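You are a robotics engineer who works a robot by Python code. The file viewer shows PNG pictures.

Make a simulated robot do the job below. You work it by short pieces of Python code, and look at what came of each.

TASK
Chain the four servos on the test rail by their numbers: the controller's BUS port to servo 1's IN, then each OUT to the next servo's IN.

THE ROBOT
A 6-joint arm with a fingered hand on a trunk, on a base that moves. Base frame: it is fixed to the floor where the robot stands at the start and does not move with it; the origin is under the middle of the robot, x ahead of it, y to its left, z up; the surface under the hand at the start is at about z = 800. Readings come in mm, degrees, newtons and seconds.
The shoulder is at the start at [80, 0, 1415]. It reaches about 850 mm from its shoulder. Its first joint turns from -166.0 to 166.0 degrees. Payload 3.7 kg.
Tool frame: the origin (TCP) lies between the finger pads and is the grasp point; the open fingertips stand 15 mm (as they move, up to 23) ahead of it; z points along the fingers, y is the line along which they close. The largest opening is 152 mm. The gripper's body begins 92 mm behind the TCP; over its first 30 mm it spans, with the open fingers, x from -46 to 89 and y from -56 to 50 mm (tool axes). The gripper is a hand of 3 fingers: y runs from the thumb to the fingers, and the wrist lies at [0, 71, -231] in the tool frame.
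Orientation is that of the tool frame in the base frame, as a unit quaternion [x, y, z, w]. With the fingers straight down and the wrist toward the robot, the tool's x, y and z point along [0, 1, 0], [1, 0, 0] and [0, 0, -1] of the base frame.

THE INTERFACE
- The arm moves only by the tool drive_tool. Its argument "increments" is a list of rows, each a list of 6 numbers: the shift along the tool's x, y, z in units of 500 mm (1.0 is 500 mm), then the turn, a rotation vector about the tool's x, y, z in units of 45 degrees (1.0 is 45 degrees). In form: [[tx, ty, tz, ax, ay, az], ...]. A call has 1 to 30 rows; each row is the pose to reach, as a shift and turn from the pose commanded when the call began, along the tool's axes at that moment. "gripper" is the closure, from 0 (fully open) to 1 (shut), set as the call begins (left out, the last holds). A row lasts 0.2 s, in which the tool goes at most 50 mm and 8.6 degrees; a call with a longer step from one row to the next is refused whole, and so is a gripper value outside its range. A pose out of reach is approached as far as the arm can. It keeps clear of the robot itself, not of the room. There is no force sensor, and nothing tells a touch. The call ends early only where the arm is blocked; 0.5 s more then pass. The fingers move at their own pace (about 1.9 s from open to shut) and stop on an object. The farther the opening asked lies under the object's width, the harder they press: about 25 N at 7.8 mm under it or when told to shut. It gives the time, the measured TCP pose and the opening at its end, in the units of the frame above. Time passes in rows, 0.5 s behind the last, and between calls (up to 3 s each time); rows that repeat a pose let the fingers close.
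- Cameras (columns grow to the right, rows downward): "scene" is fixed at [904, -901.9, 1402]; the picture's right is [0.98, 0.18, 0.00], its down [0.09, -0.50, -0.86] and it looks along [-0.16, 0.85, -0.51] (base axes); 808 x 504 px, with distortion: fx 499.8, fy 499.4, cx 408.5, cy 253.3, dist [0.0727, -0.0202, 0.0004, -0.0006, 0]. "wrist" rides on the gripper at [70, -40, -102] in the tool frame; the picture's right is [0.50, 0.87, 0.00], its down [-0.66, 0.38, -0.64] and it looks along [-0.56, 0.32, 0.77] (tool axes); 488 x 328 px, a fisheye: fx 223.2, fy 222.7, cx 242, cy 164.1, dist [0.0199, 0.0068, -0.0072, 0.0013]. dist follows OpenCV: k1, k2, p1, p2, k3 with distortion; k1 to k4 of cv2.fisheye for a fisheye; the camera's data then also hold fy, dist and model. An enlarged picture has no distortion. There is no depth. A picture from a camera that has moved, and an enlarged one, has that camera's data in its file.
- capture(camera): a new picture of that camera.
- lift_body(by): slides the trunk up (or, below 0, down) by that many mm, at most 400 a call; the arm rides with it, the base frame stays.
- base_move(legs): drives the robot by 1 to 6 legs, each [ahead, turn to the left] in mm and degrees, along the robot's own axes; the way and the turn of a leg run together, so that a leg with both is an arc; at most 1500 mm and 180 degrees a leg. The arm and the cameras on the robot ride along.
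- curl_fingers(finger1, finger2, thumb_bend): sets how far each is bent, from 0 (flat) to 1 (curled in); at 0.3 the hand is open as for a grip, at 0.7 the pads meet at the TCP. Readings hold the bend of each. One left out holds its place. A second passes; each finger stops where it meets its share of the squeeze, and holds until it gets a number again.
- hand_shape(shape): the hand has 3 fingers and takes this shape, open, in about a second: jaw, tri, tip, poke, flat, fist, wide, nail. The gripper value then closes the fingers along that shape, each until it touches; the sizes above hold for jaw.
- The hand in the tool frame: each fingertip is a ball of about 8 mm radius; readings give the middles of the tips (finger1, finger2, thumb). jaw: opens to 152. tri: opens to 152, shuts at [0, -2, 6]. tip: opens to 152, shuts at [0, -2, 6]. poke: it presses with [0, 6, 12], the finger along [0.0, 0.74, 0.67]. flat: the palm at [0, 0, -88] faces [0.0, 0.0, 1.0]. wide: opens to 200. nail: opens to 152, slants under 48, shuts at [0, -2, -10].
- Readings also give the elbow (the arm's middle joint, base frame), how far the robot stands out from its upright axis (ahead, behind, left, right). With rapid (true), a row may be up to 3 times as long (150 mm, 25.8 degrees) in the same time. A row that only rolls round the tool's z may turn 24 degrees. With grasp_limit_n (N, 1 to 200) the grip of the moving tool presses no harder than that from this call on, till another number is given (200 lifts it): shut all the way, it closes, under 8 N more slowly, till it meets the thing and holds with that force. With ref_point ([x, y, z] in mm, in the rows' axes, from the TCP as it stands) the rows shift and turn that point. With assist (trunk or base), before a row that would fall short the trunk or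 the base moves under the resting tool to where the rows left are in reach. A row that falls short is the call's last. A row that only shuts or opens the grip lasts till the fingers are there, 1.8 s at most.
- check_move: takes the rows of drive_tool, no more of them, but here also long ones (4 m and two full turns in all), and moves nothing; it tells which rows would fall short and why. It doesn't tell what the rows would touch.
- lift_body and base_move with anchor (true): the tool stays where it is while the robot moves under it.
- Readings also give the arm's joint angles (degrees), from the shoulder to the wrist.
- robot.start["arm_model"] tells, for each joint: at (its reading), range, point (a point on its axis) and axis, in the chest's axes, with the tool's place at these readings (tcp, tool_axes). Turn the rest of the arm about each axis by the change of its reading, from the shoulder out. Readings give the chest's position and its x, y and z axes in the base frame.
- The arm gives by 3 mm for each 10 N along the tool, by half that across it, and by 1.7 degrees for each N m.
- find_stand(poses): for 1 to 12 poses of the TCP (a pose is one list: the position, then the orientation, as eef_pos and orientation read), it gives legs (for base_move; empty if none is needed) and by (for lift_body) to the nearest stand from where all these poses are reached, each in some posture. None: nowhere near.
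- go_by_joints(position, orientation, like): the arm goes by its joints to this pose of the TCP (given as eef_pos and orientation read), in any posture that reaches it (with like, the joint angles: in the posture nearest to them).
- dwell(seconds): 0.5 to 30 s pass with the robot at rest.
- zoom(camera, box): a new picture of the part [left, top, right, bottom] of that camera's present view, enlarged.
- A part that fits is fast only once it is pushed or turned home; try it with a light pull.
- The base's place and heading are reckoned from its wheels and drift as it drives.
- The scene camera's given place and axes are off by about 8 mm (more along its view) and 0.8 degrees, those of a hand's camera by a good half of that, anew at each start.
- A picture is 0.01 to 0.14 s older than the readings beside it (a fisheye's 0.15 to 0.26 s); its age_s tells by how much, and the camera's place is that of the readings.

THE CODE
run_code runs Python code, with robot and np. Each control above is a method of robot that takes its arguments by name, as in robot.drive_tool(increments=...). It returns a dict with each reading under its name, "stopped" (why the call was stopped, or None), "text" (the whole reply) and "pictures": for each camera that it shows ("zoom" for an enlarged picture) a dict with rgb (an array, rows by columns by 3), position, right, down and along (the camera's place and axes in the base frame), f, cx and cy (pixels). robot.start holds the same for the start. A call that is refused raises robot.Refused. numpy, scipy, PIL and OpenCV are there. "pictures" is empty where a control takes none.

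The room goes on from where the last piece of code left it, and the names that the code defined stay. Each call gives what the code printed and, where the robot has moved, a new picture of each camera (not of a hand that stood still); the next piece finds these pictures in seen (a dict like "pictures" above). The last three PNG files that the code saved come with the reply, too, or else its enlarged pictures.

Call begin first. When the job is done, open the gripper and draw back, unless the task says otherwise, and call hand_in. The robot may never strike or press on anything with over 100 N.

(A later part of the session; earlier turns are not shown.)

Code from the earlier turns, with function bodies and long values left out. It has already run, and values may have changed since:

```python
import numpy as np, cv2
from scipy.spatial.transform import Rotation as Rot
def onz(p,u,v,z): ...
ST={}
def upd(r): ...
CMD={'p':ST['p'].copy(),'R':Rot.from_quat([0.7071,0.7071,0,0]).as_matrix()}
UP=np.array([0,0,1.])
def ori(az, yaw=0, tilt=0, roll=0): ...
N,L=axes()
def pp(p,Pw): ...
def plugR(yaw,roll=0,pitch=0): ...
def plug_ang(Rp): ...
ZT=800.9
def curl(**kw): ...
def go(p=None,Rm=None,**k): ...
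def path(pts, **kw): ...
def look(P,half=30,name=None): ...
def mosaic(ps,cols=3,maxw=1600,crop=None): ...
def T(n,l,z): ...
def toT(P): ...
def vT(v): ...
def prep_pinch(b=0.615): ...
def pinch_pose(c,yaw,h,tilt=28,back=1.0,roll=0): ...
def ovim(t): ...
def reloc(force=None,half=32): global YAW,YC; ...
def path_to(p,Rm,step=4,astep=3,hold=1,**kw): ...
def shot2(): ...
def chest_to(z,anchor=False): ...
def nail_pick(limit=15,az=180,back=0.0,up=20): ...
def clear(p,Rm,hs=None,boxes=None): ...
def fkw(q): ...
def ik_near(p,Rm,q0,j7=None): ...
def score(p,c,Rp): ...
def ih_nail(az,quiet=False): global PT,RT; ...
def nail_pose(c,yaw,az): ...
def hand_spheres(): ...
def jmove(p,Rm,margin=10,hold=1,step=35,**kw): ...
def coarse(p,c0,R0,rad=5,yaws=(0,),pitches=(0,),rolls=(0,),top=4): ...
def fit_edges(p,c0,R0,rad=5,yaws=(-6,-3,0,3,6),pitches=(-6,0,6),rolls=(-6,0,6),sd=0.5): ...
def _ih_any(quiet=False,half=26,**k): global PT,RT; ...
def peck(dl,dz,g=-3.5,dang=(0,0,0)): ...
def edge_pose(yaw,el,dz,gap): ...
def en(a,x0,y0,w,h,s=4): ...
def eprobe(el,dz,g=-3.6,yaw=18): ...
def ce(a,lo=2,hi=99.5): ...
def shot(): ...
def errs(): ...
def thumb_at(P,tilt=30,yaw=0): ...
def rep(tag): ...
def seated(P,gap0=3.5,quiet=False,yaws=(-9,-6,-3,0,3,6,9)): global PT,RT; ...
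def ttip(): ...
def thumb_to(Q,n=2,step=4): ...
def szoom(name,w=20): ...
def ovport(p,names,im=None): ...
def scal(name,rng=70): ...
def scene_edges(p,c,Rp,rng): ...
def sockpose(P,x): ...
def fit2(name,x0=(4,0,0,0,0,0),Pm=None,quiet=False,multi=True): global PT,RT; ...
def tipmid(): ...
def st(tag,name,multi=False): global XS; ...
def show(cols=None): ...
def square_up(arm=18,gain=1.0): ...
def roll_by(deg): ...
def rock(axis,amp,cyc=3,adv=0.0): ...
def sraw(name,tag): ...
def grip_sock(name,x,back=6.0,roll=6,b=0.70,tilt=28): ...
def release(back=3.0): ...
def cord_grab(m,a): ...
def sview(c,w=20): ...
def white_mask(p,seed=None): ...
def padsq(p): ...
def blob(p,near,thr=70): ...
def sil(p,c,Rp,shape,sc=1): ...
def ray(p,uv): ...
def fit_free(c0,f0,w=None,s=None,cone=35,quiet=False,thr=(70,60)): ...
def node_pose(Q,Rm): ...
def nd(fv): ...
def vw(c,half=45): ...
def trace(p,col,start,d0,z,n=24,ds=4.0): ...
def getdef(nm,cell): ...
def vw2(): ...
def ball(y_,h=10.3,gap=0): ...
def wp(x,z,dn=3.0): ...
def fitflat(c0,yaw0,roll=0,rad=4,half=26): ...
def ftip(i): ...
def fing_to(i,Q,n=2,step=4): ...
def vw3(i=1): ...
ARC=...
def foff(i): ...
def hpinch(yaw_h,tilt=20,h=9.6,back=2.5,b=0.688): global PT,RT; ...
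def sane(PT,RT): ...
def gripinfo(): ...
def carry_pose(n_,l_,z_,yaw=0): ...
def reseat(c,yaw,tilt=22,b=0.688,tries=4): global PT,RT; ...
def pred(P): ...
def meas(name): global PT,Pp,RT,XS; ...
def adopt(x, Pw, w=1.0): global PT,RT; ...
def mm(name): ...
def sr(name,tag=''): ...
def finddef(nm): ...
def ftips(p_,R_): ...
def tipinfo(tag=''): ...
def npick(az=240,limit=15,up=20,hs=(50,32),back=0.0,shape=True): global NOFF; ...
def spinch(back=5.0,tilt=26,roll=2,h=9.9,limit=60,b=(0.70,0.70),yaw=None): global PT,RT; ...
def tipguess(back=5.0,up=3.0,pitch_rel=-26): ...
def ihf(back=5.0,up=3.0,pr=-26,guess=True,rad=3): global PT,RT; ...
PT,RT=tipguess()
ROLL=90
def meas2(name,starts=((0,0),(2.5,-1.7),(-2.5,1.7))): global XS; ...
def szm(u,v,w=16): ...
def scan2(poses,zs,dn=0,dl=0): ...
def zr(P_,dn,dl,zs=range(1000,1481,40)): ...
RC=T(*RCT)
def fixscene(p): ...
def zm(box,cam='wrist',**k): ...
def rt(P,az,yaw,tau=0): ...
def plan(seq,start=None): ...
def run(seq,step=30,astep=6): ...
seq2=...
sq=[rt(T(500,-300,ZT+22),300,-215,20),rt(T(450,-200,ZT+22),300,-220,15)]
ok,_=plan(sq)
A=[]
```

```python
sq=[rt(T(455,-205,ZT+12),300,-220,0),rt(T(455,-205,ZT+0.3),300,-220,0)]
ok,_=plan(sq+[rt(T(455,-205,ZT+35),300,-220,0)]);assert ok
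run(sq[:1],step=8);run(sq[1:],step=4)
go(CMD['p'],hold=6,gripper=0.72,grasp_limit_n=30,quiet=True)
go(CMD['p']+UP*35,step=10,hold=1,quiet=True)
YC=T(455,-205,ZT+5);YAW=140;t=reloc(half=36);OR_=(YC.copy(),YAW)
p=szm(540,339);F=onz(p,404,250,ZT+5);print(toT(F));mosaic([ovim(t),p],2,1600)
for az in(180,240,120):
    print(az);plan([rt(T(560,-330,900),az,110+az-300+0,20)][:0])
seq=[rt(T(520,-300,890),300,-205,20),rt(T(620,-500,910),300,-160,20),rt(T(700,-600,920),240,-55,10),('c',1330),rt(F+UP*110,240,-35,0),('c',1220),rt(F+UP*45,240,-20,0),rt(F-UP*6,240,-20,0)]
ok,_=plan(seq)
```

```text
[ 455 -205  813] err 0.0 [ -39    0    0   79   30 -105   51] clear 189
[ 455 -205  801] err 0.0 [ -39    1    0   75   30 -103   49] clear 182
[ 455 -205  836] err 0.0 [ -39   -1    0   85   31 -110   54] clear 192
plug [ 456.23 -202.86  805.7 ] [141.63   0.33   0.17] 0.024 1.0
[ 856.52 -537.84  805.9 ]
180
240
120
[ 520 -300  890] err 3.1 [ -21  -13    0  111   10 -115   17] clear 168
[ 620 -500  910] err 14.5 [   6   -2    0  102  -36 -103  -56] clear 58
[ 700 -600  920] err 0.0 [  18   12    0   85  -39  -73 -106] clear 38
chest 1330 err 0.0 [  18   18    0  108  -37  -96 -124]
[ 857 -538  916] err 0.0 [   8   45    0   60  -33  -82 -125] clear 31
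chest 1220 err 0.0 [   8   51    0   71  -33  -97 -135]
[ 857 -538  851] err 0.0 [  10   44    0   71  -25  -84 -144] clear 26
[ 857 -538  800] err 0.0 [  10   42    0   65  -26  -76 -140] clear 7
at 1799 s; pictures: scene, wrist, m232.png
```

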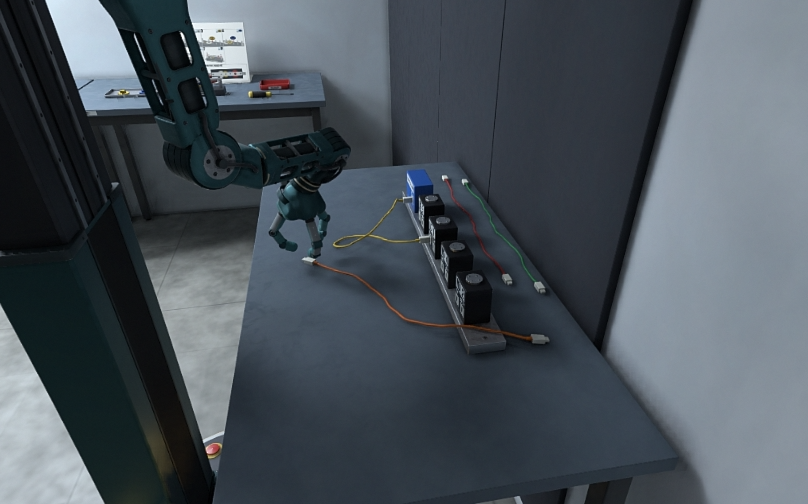

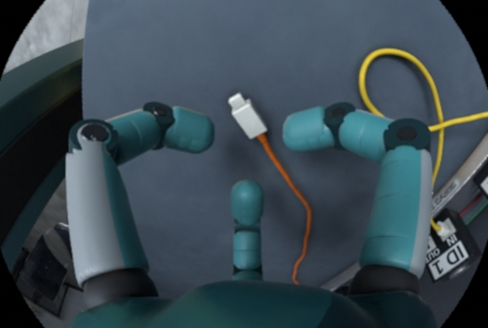

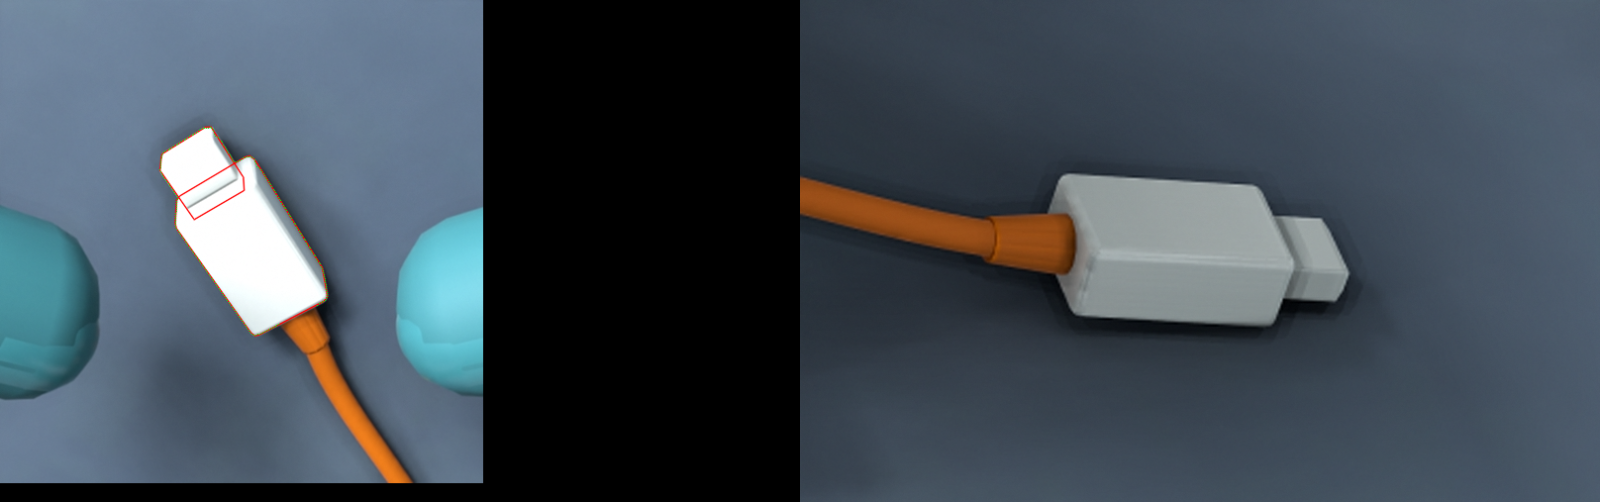

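```python
seq=[rt(T(520,-300,850),300,-205,22),rt(T(600,-480,870),300,-170,28),rt(T(680,-620,920),240,-55,15),('c',1330),rt(F+UP*115-L*25,240,-35,0),('c',1220),rt(F+UP*45,240,-20,0)]
ok,_=plan(seq);assert ok
run(seq);YC=F.copy();YAW=-20
t=reloc(half=40);mosaic([ovim(t)],1)
```

```text
[ 520 -300  850] err 0.0 [ -21  -14    0  102   10 -105   15] clear 169
[ 600 -480  870] err 0.0 [  3 -10   0 100 -30 -94 -36] clear 75
[ 680 -620  920] err 0.0 [  22    7    0   90  -40  -67 -106] clear 45
chest 1330 err 0.0 [  22   13    0  114  -36  -91 -124]
[ 857 -563  921] err 0.0 [  11   46    0   59  -32  -80 -127] clear 49
chest 1220 err 0.0 [  11   53    0   70  -32  -95 -137]
[ 857 -538  851] err 0.0 [  10   44    0   71  -25  -84 -144] clear 30
tcp(T) [ 678.08 -619.84  921.9 ] err [-1.92  0.16  1.9 ] 0.45 deg q [  21.9   12.4    0.   114.8  -35.6  -90.7 -124.5] open 41.6
chest [ 361.9 -285.6 1330.1]
tcp(T) [ 854.48 -562.51  922.4 ] err [-2.04  0.33  1.5 ] 0.52 deg q [  11.    52.     0.    71.8  -31.5  -96.3 -136.9] open 41.6
chest [ 361.6 -286.6 1220.5]
plug [ 853.3  -545.78  804.53] [ -1.99   6.63 -15.35] 0.059 0.9
at 1812 s; pictures: scene, wrist, m233.png
```

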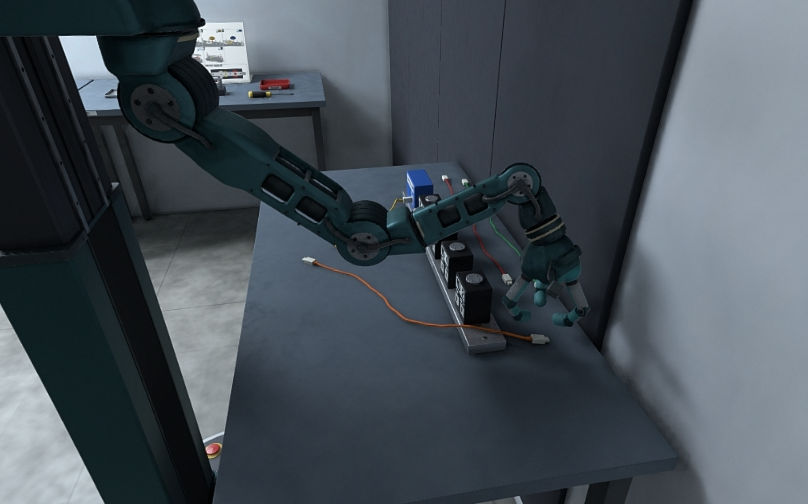

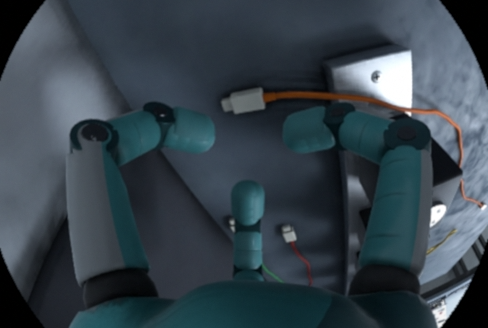

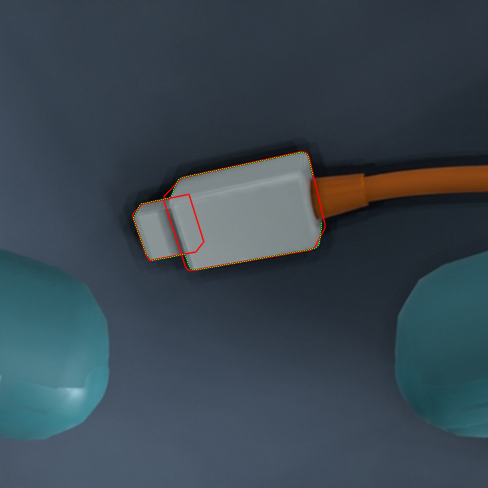

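```python
YAW=-2
ok,_=plan([rt(YC+UP*40,240,YAW),rt(np.r_[YC[:2],ZT-1],240,YAW)]);assert ok
t=npick(240,limit=10,hs=(42,32),shape=False)
mosaic([ovim(t),look(CMD['p'],30),sview(CMD['p']+UP*8,25)],3,1600)
```

```text
[ 853 -546  845] err 0.0 [  13   41    0   75  -13  -79 -162] clear 33
[ 853 -546  800] err 0.0 [  13   39    0   70  -13  -71 -160] clear 14
plug [ 852.69 -546.02  805.68] [-6.94 -2.18 -7.53] 0.022 1.0
plug [ 852.96 -546.9   806.53] [-6.52 -1.03 -8.59] 0.017 1.0
[[12.6, 8.0, -11.7], [-15.6, 8.1, -9.8], [-0.9, -17.1, -11.9]] 18.7
at 1822 s; pictures: scene, wrist, m234.png
```

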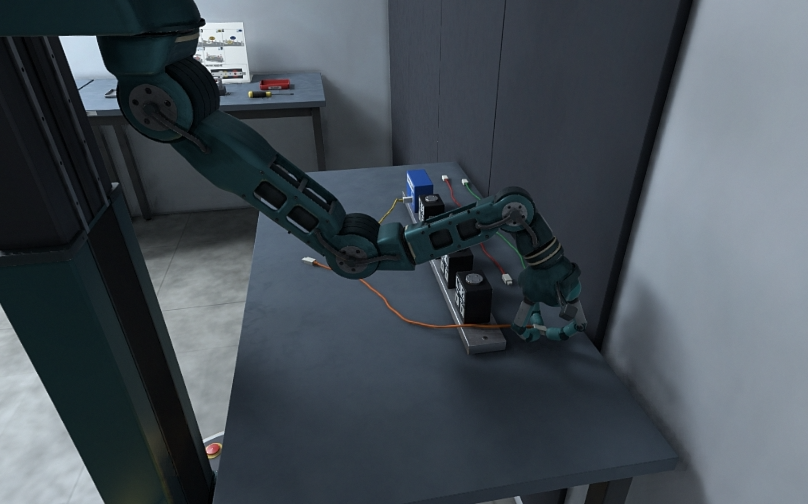

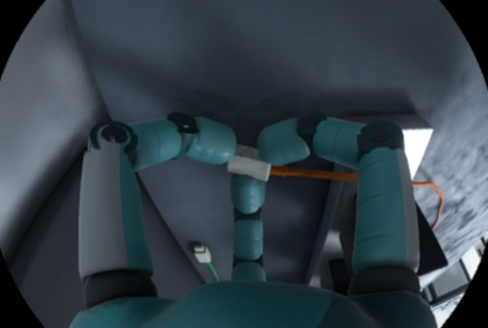

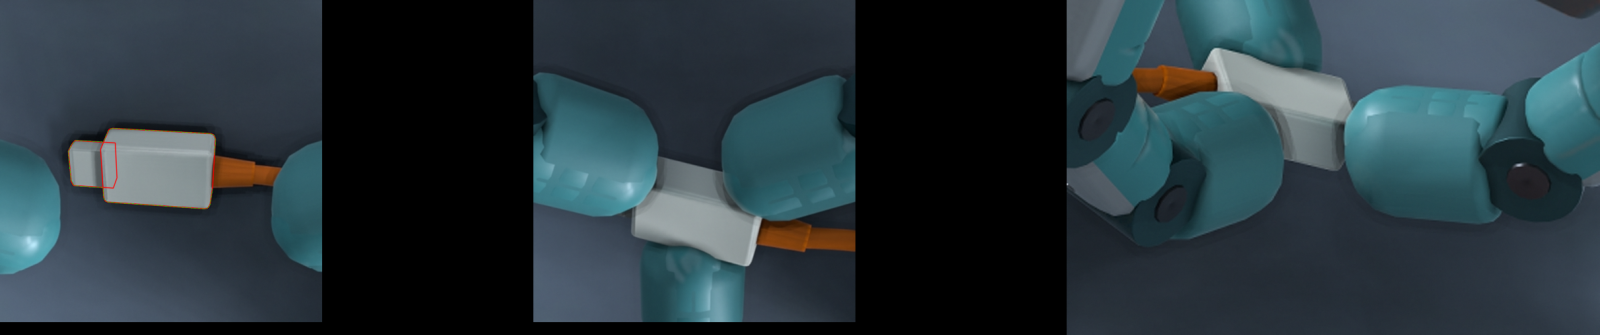

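```python
seq=[rt(T(850,-580,ZT+32),240,-20),rt(T(790,-650,ZT+30),240,-35),('c',1300),rt(T(690,-650,ZT+28),240,-30),('c',1380),rt(T(650,-595,ZT+12),240,-18)]
ok,_=plan(seq);assert ok
run(seq,step=20,astep=4);print(ST['r']['fingertips'])
mosaic([look(CMD['p']+UP*8,26),sview(CMD['p']+UP*8,22)],3,1600)
```

```text
[ 850 -580  833] err 0.0 [  14   44    0   68  -23  -79 -146] clear 28
[ 790 -650  831] err 0.0 [  22   39    0   77  -26  -85 -142] clear 52
chest 1300 err 0.0 [  22   36    0   65  -27  -72 -135]
[ 690 -650  829] err 0.0 [  29   19    0   94  -20  -78 -150] clear 49
chest 1380 err 0.0 [  29   17    0   79  -22  -63 -144]
[ 650 -595  813] err 0.0 [  26    5    0   92  -16  -61 -154] clear 31
tcp(T) [ 788.22 -648.83  832.  ] err [-1.78  1.17  1.1 ] 0.42 deg q [  22.5   35.3    0.    66.7  -26.8  -72.2 -136. ] open 19.7
chest [ 361.  -285.8 1300.7]
tcp(T) [ 686.03 -647.69  827.5 ] err [-3.97  2.31 -1.4 ] 0.23 deg q [  28.6   16.7    0.    80.6  -22.1  -63.5 -144.4] open 20.5
chest [ 361.8 -287.6 1376.8]
[[14.9, 8.5, -11.1], [-15.4, 8.3, -10.8], [0.2, -17.6, -10.6]]
at 1833 s; pictures: scene, wrist, m235.png
```

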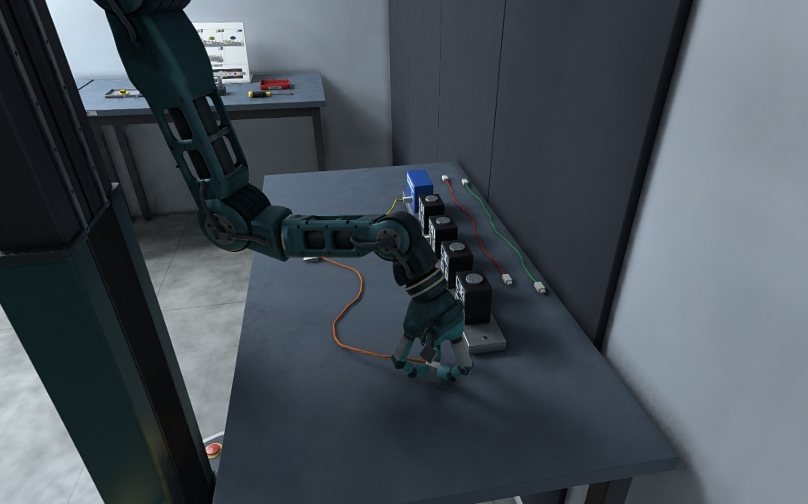

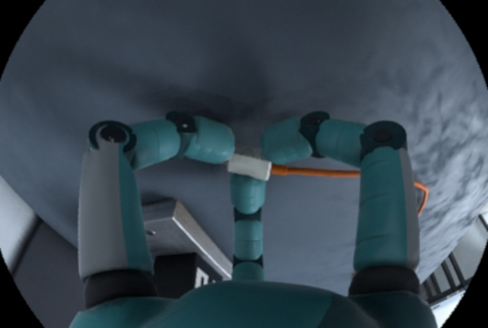

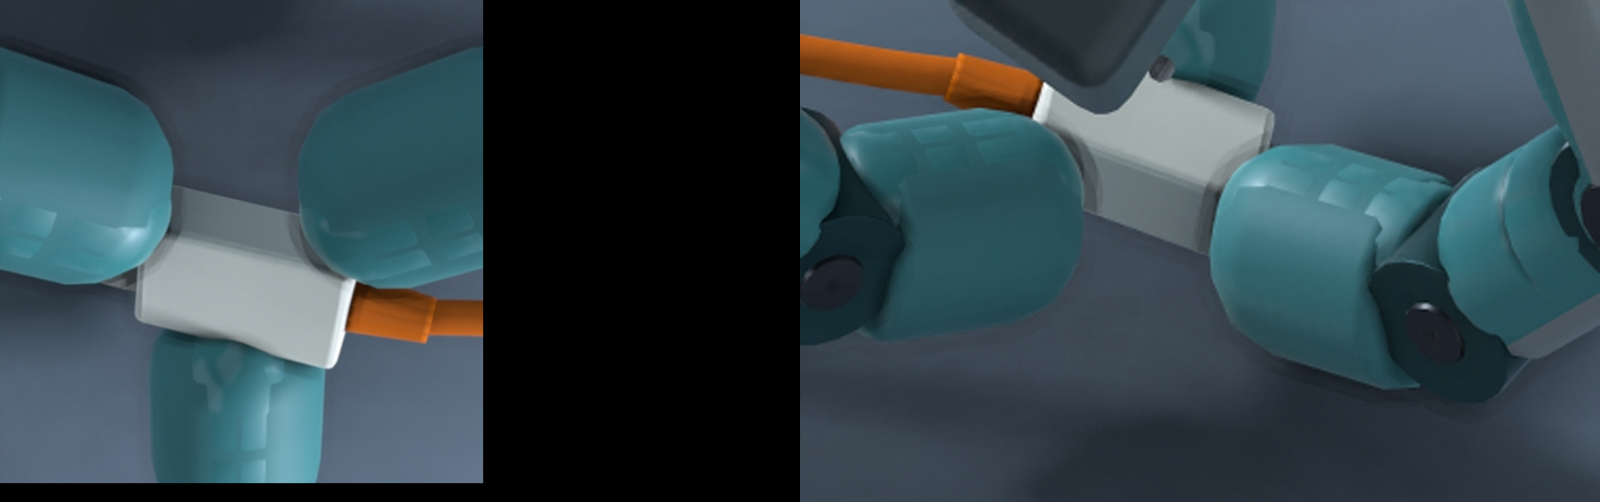

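```python
go(T(650,-595,ZT+5),step=4,hold=1,quiet=True)
A=[]
for lim in(16,25):
    r=go(CMD['p'],hold=10,gripper=1.0,grasp_limit_n=lim,quiet=True);print(r['fingertips'],r['opening']);A.append(look(CMD['p']+UP*8,26))
mosaic(A,3,1600)
```

```text
[[12.9, 6.4, -11.4], [-14.7, 9.2, -10.5], [-0.4, -16.9, -12.1]] 19.0
[[11.2, 7.2, -12.1], [-14.7, 9.2, -10.5], [-0.6, -14.8, -11.9]] 17.9
at 1840 s; pictures: scene, wrist, m236.png
```

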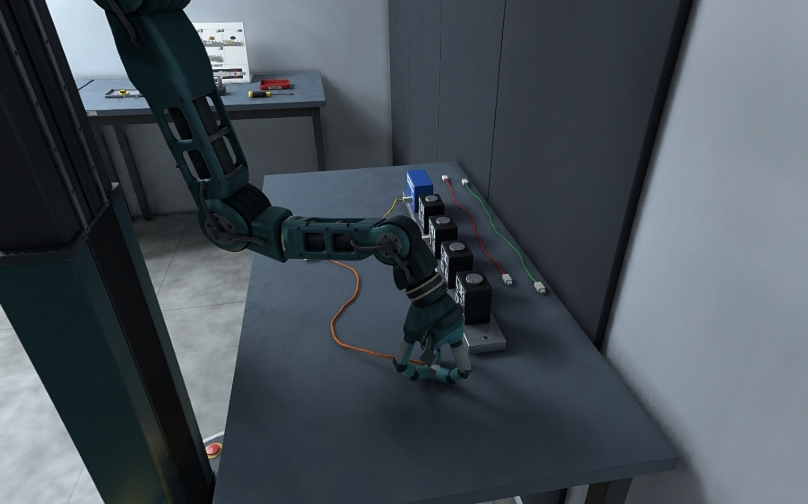

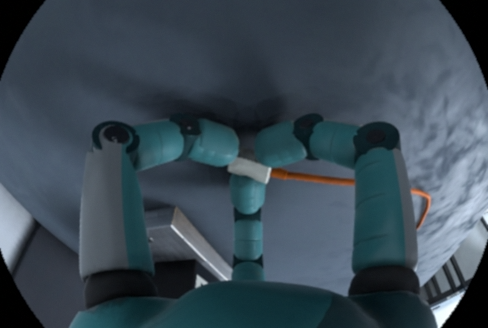

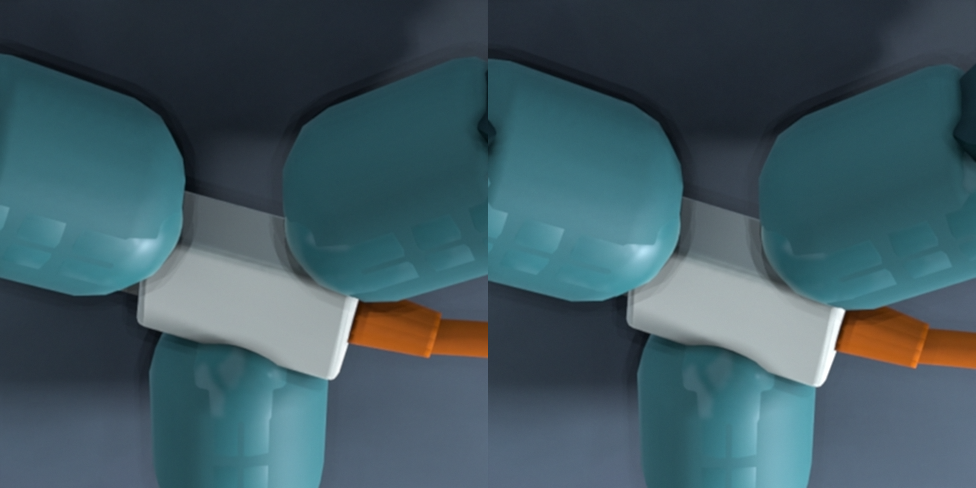

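```python
def lay_down(P,az,yaw):
    global YC,YAW
    go(np.r_[P[:2],ZT+0.5],ori(az,yaw,0),step=4,hold=1,quiet=True)
    go(CMD['p'],hold=6,gripper=0.72,grasp_limit_n=30,quiet=True)
    go(CMD['p']+UP*12,step=6,quiet=True);go(CMD['p']+UP*28,ori(az,yaw-8 if az==240 else yaw,0),step=10,hold=1,quiet=True)
    YC=np.r_[P[:2],ZT+5];YAW=yaw;return reloc(half=36)
def to_pinch():
    go(*pinch_pose(YC,np.clip(YAW,-25,15),52,tilt=12),quiet=True)
    upd(robot.hand_shape(shape='jaw'));prep_pinch(0.6)
t=lay_down(T(650,-595,0),240,-18)
to_pinch()
t=reloc(half=30)
go(*pinch_pose(YC,YAW,24,back=8,tilt=10),hold=2,quiet=True)
t=reloc(half=26);pr=look(RC+UP*8,22)
im=np.ascontiguousarray(pr['rgb'].copy());cv2.polylines(im,[(pp(pr,np.array([RC+L*20,RC,RC+N*20,RC,RC+UP*18]))*16).astype(np.int32)],False,(255,0,0),1,cv2.LINE_AA,4)
mosaic([ovim(t),im,sview(YC,40)],3,1600)
```

```text
plug [ 651.25 -590.46  807.45] [-23.3   -0.48   0.54] 0.021 1.0
tips [[24.0, 14.2, 6.2], [-100.0, 58.5, -12.8], [-0.2, -27.2, 5.6]] [0.6, 0.0, 0.6]
plug [ 651.06 -590.84  805.81] [-22.45  -0.16  -1.66] 0.03 1.0
plug [ 651.43 -590.97  805.09] [-22.06  -0.24  -1.18] 0.016 1.0
at 1853 s; pictures: scene, wrist, m237.png
```

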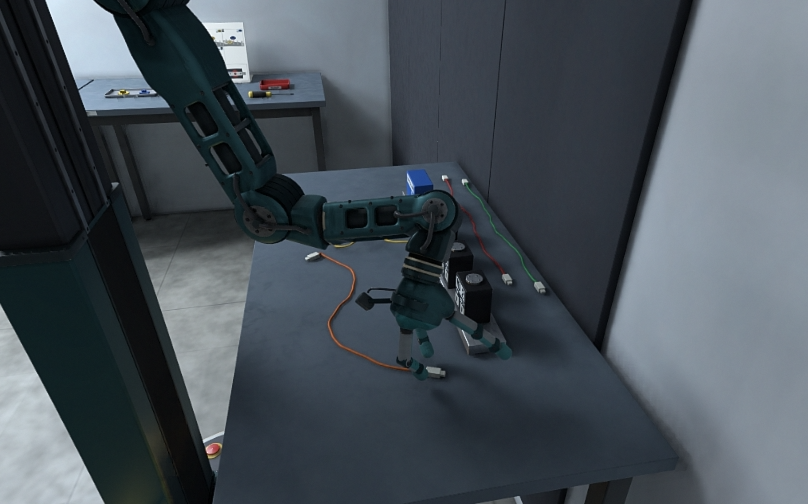

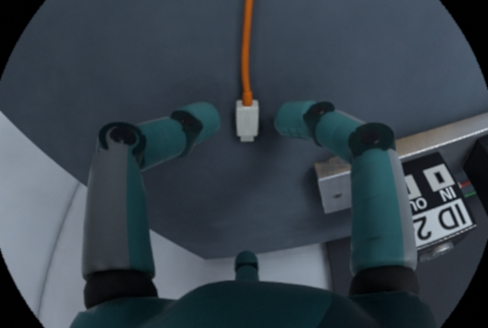

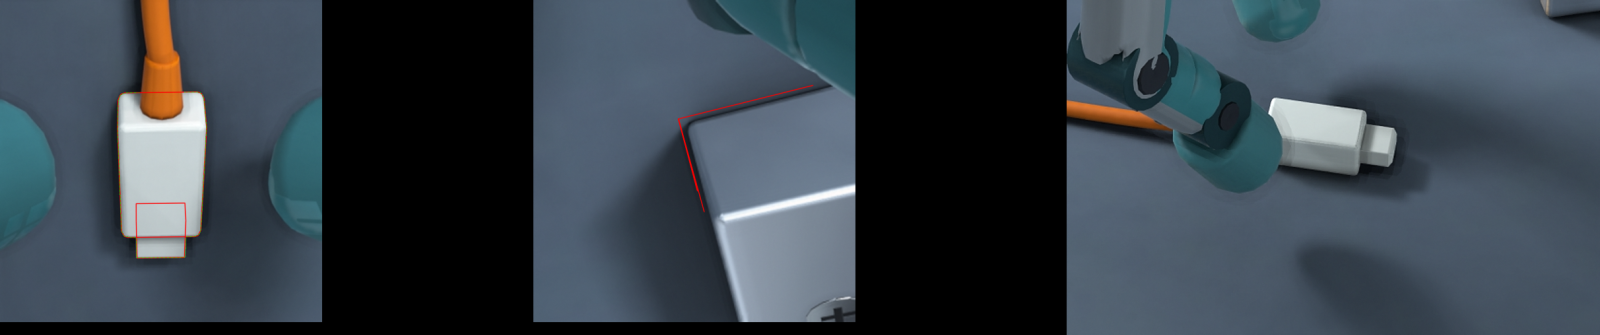

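```python
RC=RC+L*1.0+N*0.3;WL=RC+L*0.3;WL[2]=ZT
def wfit(rad=3):
    global PT,RT
    c=ST['p']+ST['R']@PT;p=look(c,24)
    t=fit_edges(p,c,ST['R']@RT,rad=rad,yaws=(-6,0,6),pitches=(-4,4),rolls=(-6,6),sd=0.3)
    PT=(t[1]-CMD['p'])@CMD['R'];RT=CMD['R'].T@t[2];print('plug-RC',vT(t[1]-RC),plug_ang(t[2]),'score %.0f'%t[3]['score']);return t
def flat_pose(c,yaw):
    a=plug_ang(CMD['R']@RT);Rm=Rot.from_rotvec(UP*np.radians(yaw-a[0])).as_matrix()@CMD['R'];P=c-Rm@PT;P[2]=CMD['p'][2];return P,Rm
def wpinch():
    global PT,RT,ROLL
    ROLL=0
    go(*pinch_pose(YC,YAW,10.6,back=8,tilt=10),step=4,hold=2,quiet=True)
    curl(finger1=0.668,thumb_bend=0.668)
    PT=(YC-CMD['p'])@CMD['R'];RT=CMD['R'].T@plugR(YAW,0)
    go(CMD['p']+UP*1.2,hold=1,quiet=True);tipinfo();return wfit()
cT=RC-N*3.0-L*9.0
t1=wpinch()
path_to(*flat_pose(cT-N*24-L*3,0),step=5);t2=wfit()
mosaic([ovim(t1),ovim(t2),sview(cT-N*14,20)],3,1600)
```

```text
tips [[12.3, 7.7, 5.7], [-100.0, 58.5, -12.8], [0.7, -15.9, 6.2]] [0.66, 0.0, 0.66]
 [13.9  7.8  6.3] [  0.7 -15.9   6.2] [0.66, 0.0, 0.66] d 27.1 roll 0.2 yaw -23.0 z [np.float64(11.9), np.float64(11.8)] [-2.12 -1.13  0.01]
plug-RC [-67.94 -34.76   7.42] [-23.52   4.04  -2.04] score 120
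plug-RC [-28.43 -12.27   9.19] [ 0.74  4.43 -3.17] score 114
at 1859 s; pictures: scene, wrist, m238.png
```

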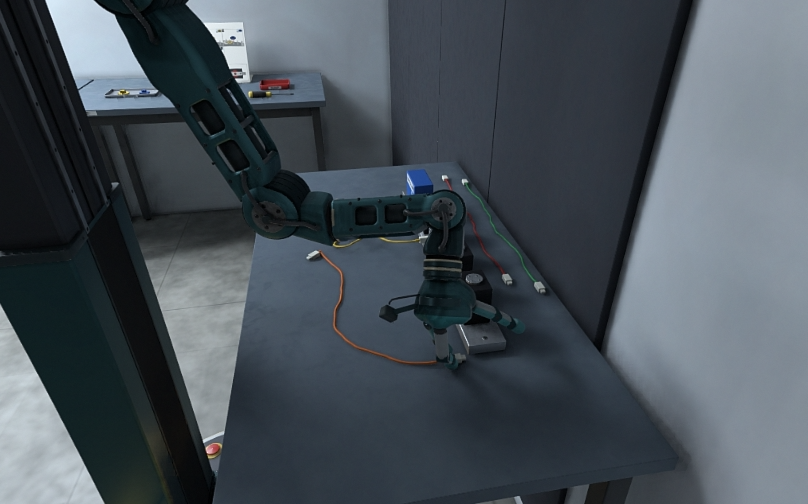

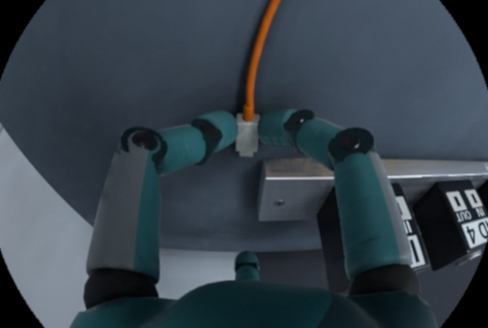

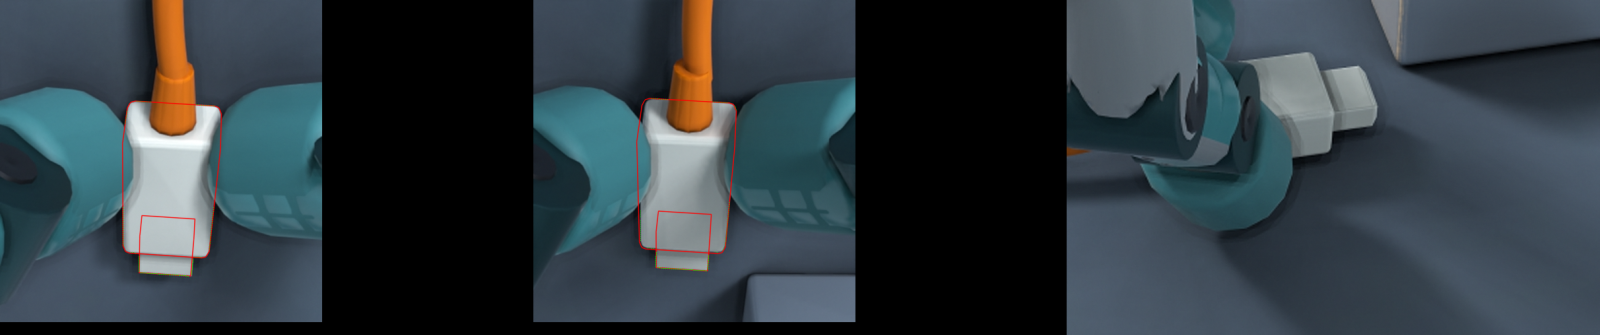

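```python
path_to(*flat_pose(cT-N*6-L*1,0),step=5,hold=0);P_,R_=flat_pose(cT+N*1.0+L*0.5,0);path_to(P_-UP*1.2,R_,step=2.5,hold=1);print(errs())
curl(finger1=0.56,thumb_bend=0.625)
go(CMD['p']+UP*10-N*3,step=4,hold=1,quiet=True)
t=fitflat(cT+UP*5.5,0);mosaic([ovim(t),sview(cT,20)],2,1400)
```

```text
(array([-1.97,  1.31,  0.11]), array([ 0.23, -0.2 ,  0.09]))
tips [[29.6, 16.7, 5.8], [-100.0, 58.5, -12.8], [0.0, -24.2, 6.0]] [0.56, 0.0, 0.62]
plug-RC [-1.7  -9.57  6.96] [-5.12 -0.07 -1.2 ] score 200
at 1863 s; pictures: scene, wrist, m239.png
```

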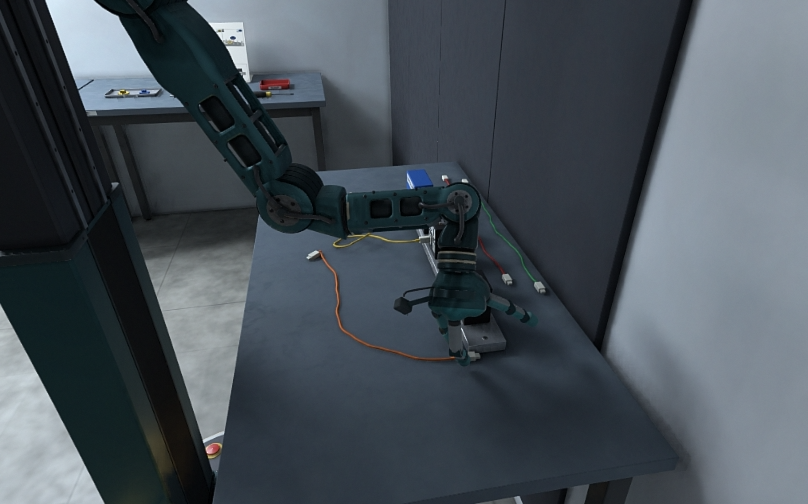

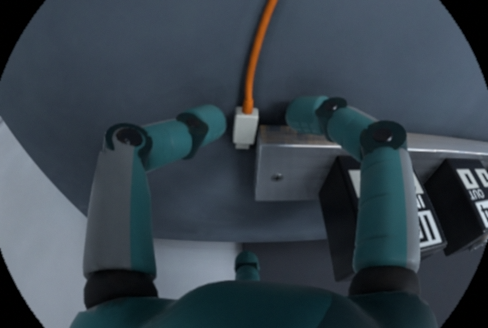

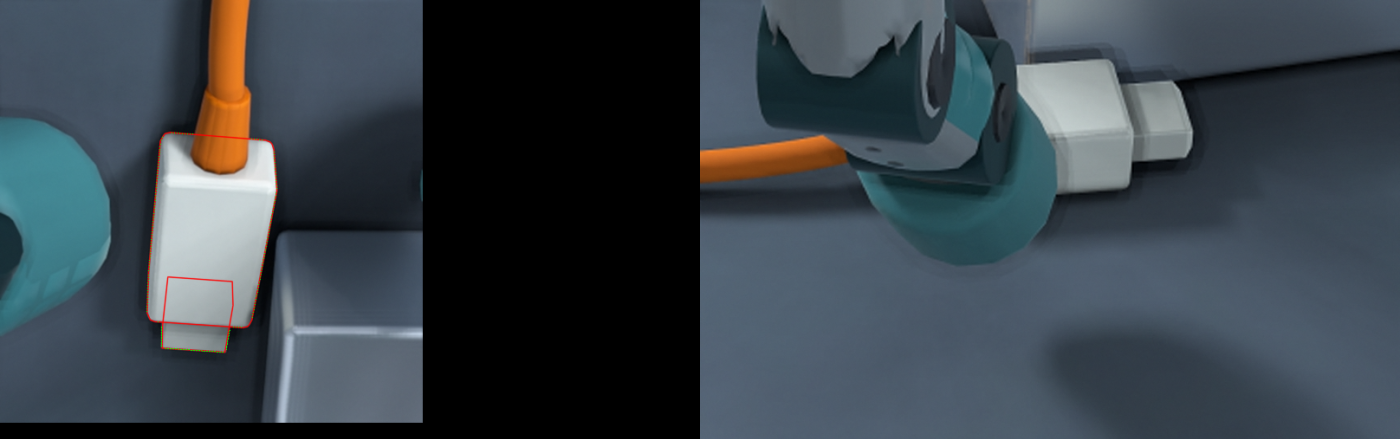

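```python
def push_fwd(t,end=-11.0,yaw=12,roll=6):
    c,Rp=t[1:3];f_=Rp[:,0]*[1,1,0];s_=np.cross(UP,f_)
    bk=c-f_*12-s_*9.5;bk[2]=ZT+10.0
    Rh=ori(150,yaw,8,roll);TT=np.array(ST['r']['fingertips'][2])
    go(bk-N*12+UP*13-Rh@TT,Rh,step=6,hold=1,quiet=True);thumb_to(bk-N*12+UP*0.5,2)
    off=CMD['p']-ttip();e_=WL-L*17.0+UP*10.3
    path_to(e_+N*end+off,Rh,step=2.5);print(errs()[0],'thumb-RC',vT(ttip()-RC))
    go(CMD['p']-N*4-L*4,step=4,quiet=True);go(CMD['p']+UP*26-L*3,step=10,hold=1,quiet=True)
    return fitflat(RC+N*7-L*9+UP*5.5,0)
t=push_fwd(t);mosaic([ovim(t),sview(cT,20)],2,1400)
```

```text
thumb at [-0.4  -0.21 -1.05] [0.0, -24.2, 6.0]
[-1.62 -0.6  -0.24] thumb-RC [ -9.1  -16.69  11.56]
plug-RC [ 10.88 -10.7    8.98] [-7.03  0.55  0.68] score 93
at 1869 s; pictures: scene, wrist, m240.png
```

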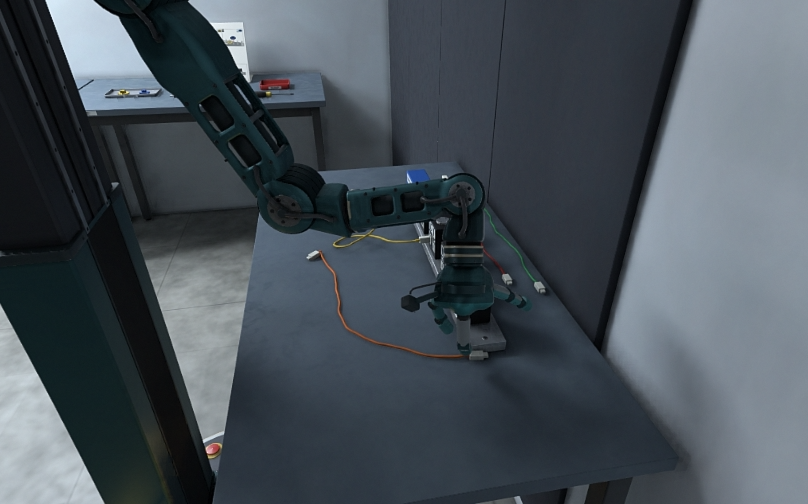

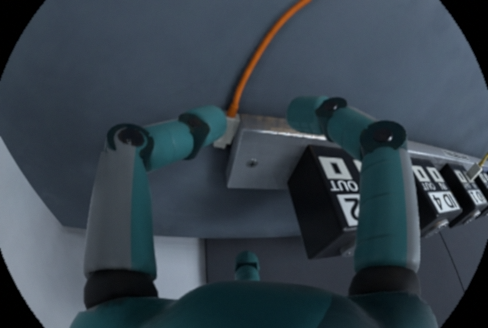

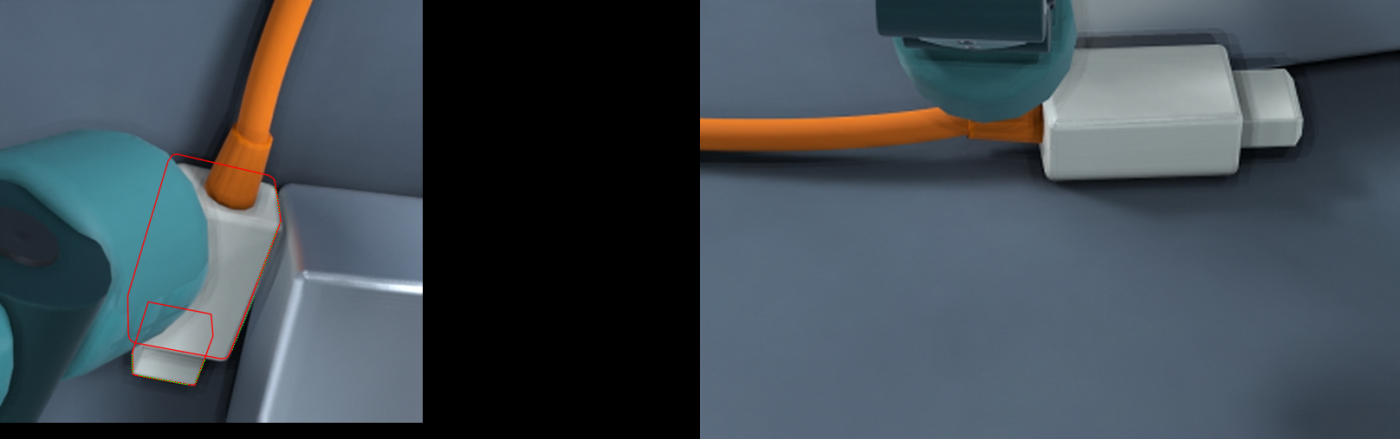

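```python
go(CMD['p']+UP*14-L*8,step=8,quiet=True)
upd(robot.curl_fingers(finger1=0.85,finger2=0.3,thumb_bend=0.0));upd(robot.curl_fingers(finger1=0.95,finger2=0.55,thumb_bend=0.0));upd(robot.dwell(seconds=0.8));print(ST['r']['fingertips'],ST['r']['bend'])
Rh=ori(150,0,2);TT=np.array(ST['r']['fingertips'][1])
go(wp(30,28,14)-Rh@TT,Rh,step=8,hold=1,quiet=True)
t=fitflat(RC+N*12-L*10+UP*5.5,-5);mosaic([ovim(t),sview(cT,45)],2,1400)
```

```text
[[-18.2, -10.4, -38.3], [-32.5, 17.8, 6.0], [-0.5, -122.9, -20.9]] [0.95, 0.55, 0.02]
plug-RC [12.89 -9.86  6.24] [-8.71  0.97  1.85] score 48
at 1875 s; pictures: scene, wrist, m241.png
```

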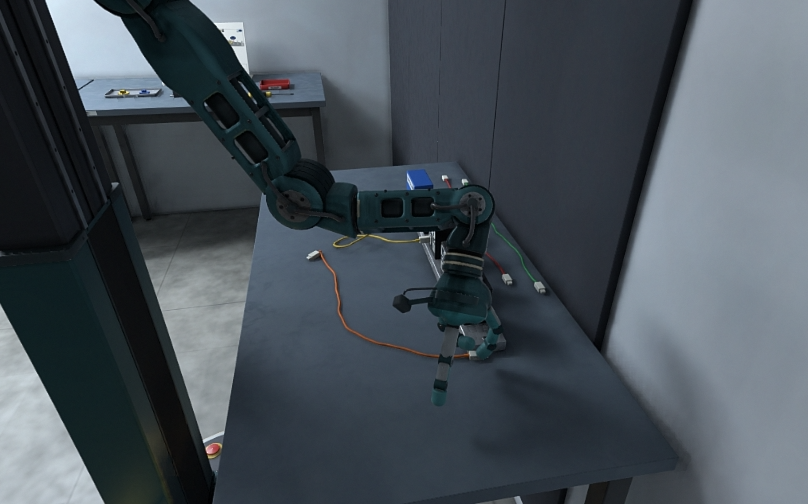

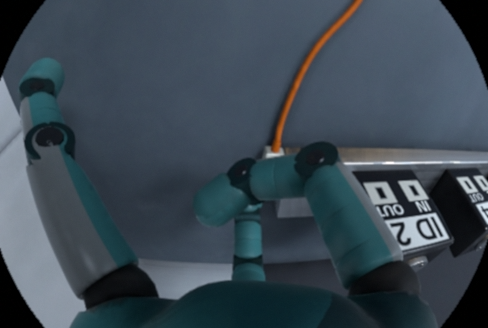

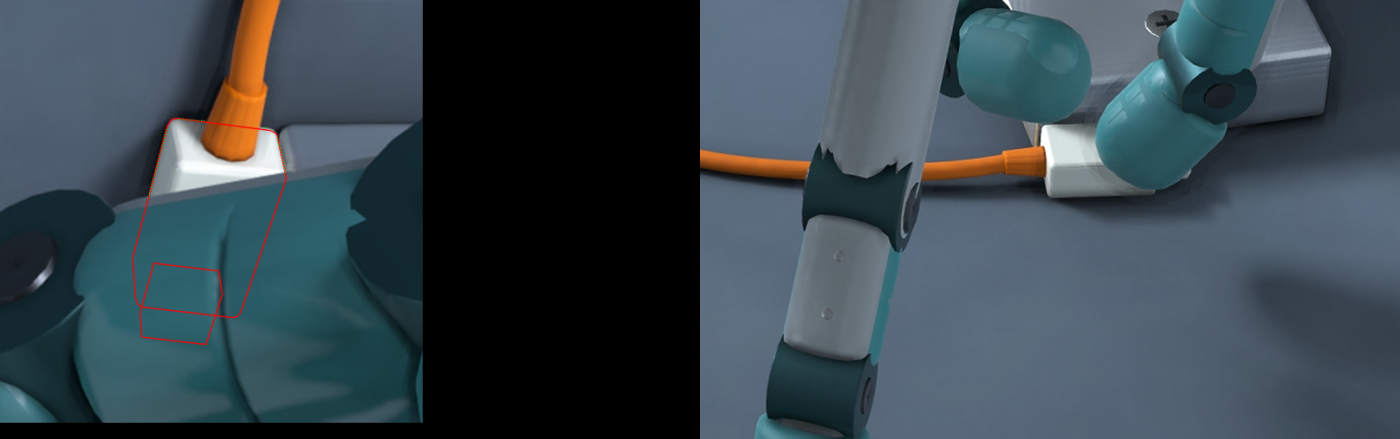

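```python
def pivot(DN):
    fing_to(1,wp(29,14,DN),1);fing_to(1,wp(27,9.5,DN),2);off=CMD['p']-ftip(1);Rh=CMD['R']
    path([(wp(x_,z_,DN)+off,Rh) for x_,z_ in [(24,9.4)]+ARC]);a=sview(WL-L*10+UP*8+N*10,14)['rgb'];print(errs()[0])
    path_to(wp(12,34,DN)+off,Rh,step=3);path_to(wp(12,40,DN+25)+off,Rh,step=8)
    return a,sview(WL-L*10+UP*8+N*10,14)['rgb']
a,b=pivot(13.5);mosaic([a,b,look(WL-L*8+UP*7+N*13,26)],3,1800)
```

```text
finger at [ 1.92 -0.37  1.12] [-32.5, 17.8, 6.0]
finger at [-0.27  0.53 -0.18] [-32.5, 17.8, 6.0]
[-1.1   0.05  2.22]
at 1884 s; pictures: scene, wrist, m242.png
```

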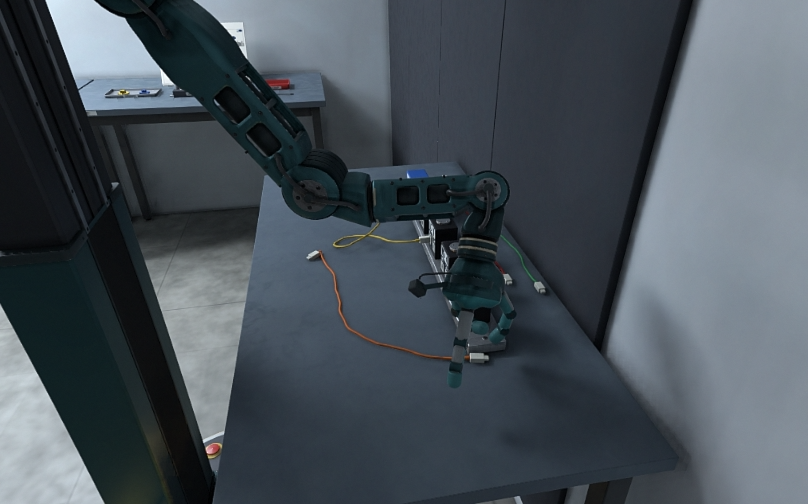

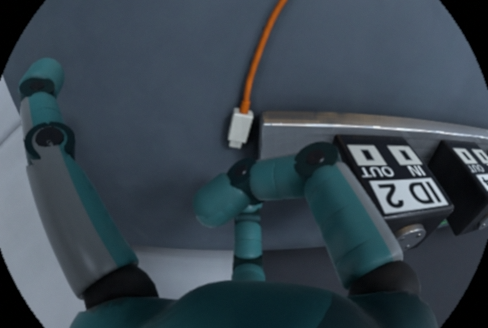

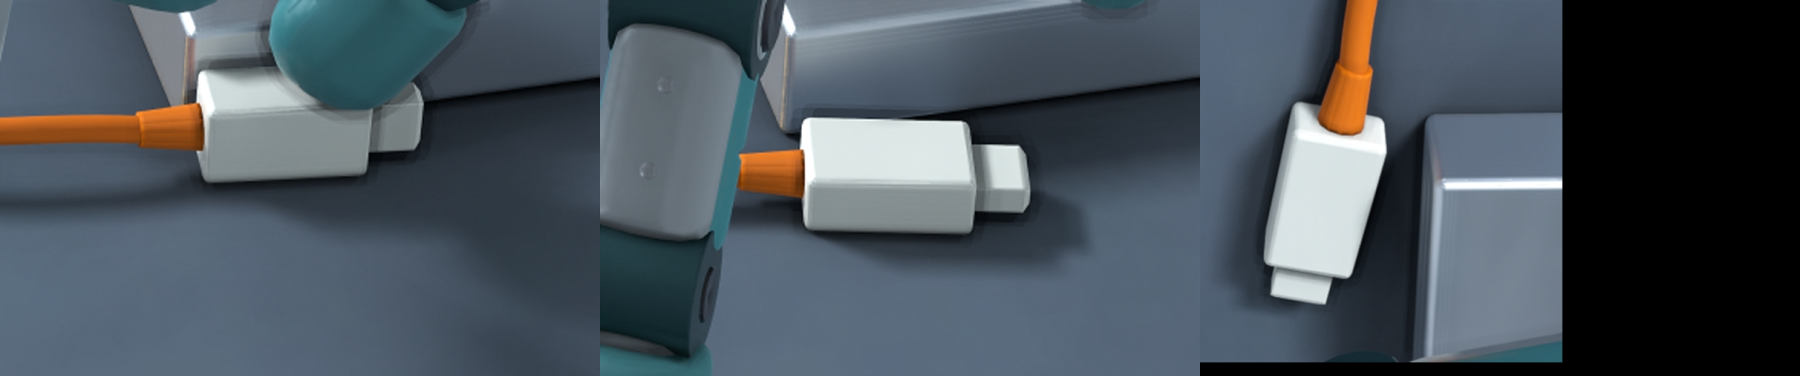

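```python
t=fitflat(RC+N*14-L*13+UP*5.5,-10);DN=(t[1]-WL)@N
Rh=CMD['R'];go(wp(36,30,DN)+CMD['p']-ftip(1),step=8,quiet=True)
fing_to(1,wp(35,14,DN),1);fing_to(1,wp(33,9.5,DN),2);off=CMD['p']-ftip(1)
def sv(): return sview(WL-L*10+UP*8+N*12,11)['rgb']
path([(wp(x_,z_,DN)+off,Rh) for x_,z_ in [(30,9.4),(27,9.4),(24,9.4)]+ARC[:-2]+[(9,21.5),(8.2,21.8)]]);A=[sv()];print(errs()[0])
upd(robot.dwell(seconds=30));A.append(sv())
for z_ in(23.3,24.8,26.5,30):
    path_to(wp(8,z_,DN)+off,Rh,step=0.7);A.append(sv());print(z_,errs()[0])
mosaic(A,3,1800)
```

```text
plug-RC [ 14.7  -16.23   5.69] [-12.64   0.    -1.27] score 198
finger at [-0.45 -1.44  0.45] [-32.5, 19.0, 6.5]
finger at [-1.02 -2.32 -1.12] [-30.9, 18.1, 6.3]
[-2.99  0.09 -0.4 ]
23.3 [-3.38  0.26  1.5 ]
24.8 [-2.58  0.91  0.8 ]
26.5 [-2.84  0.8  -1.4 ]
30 [-3.08  0.46 -0.3 ]
at 1927 s; pictures: scene, wrist, m243.png
```

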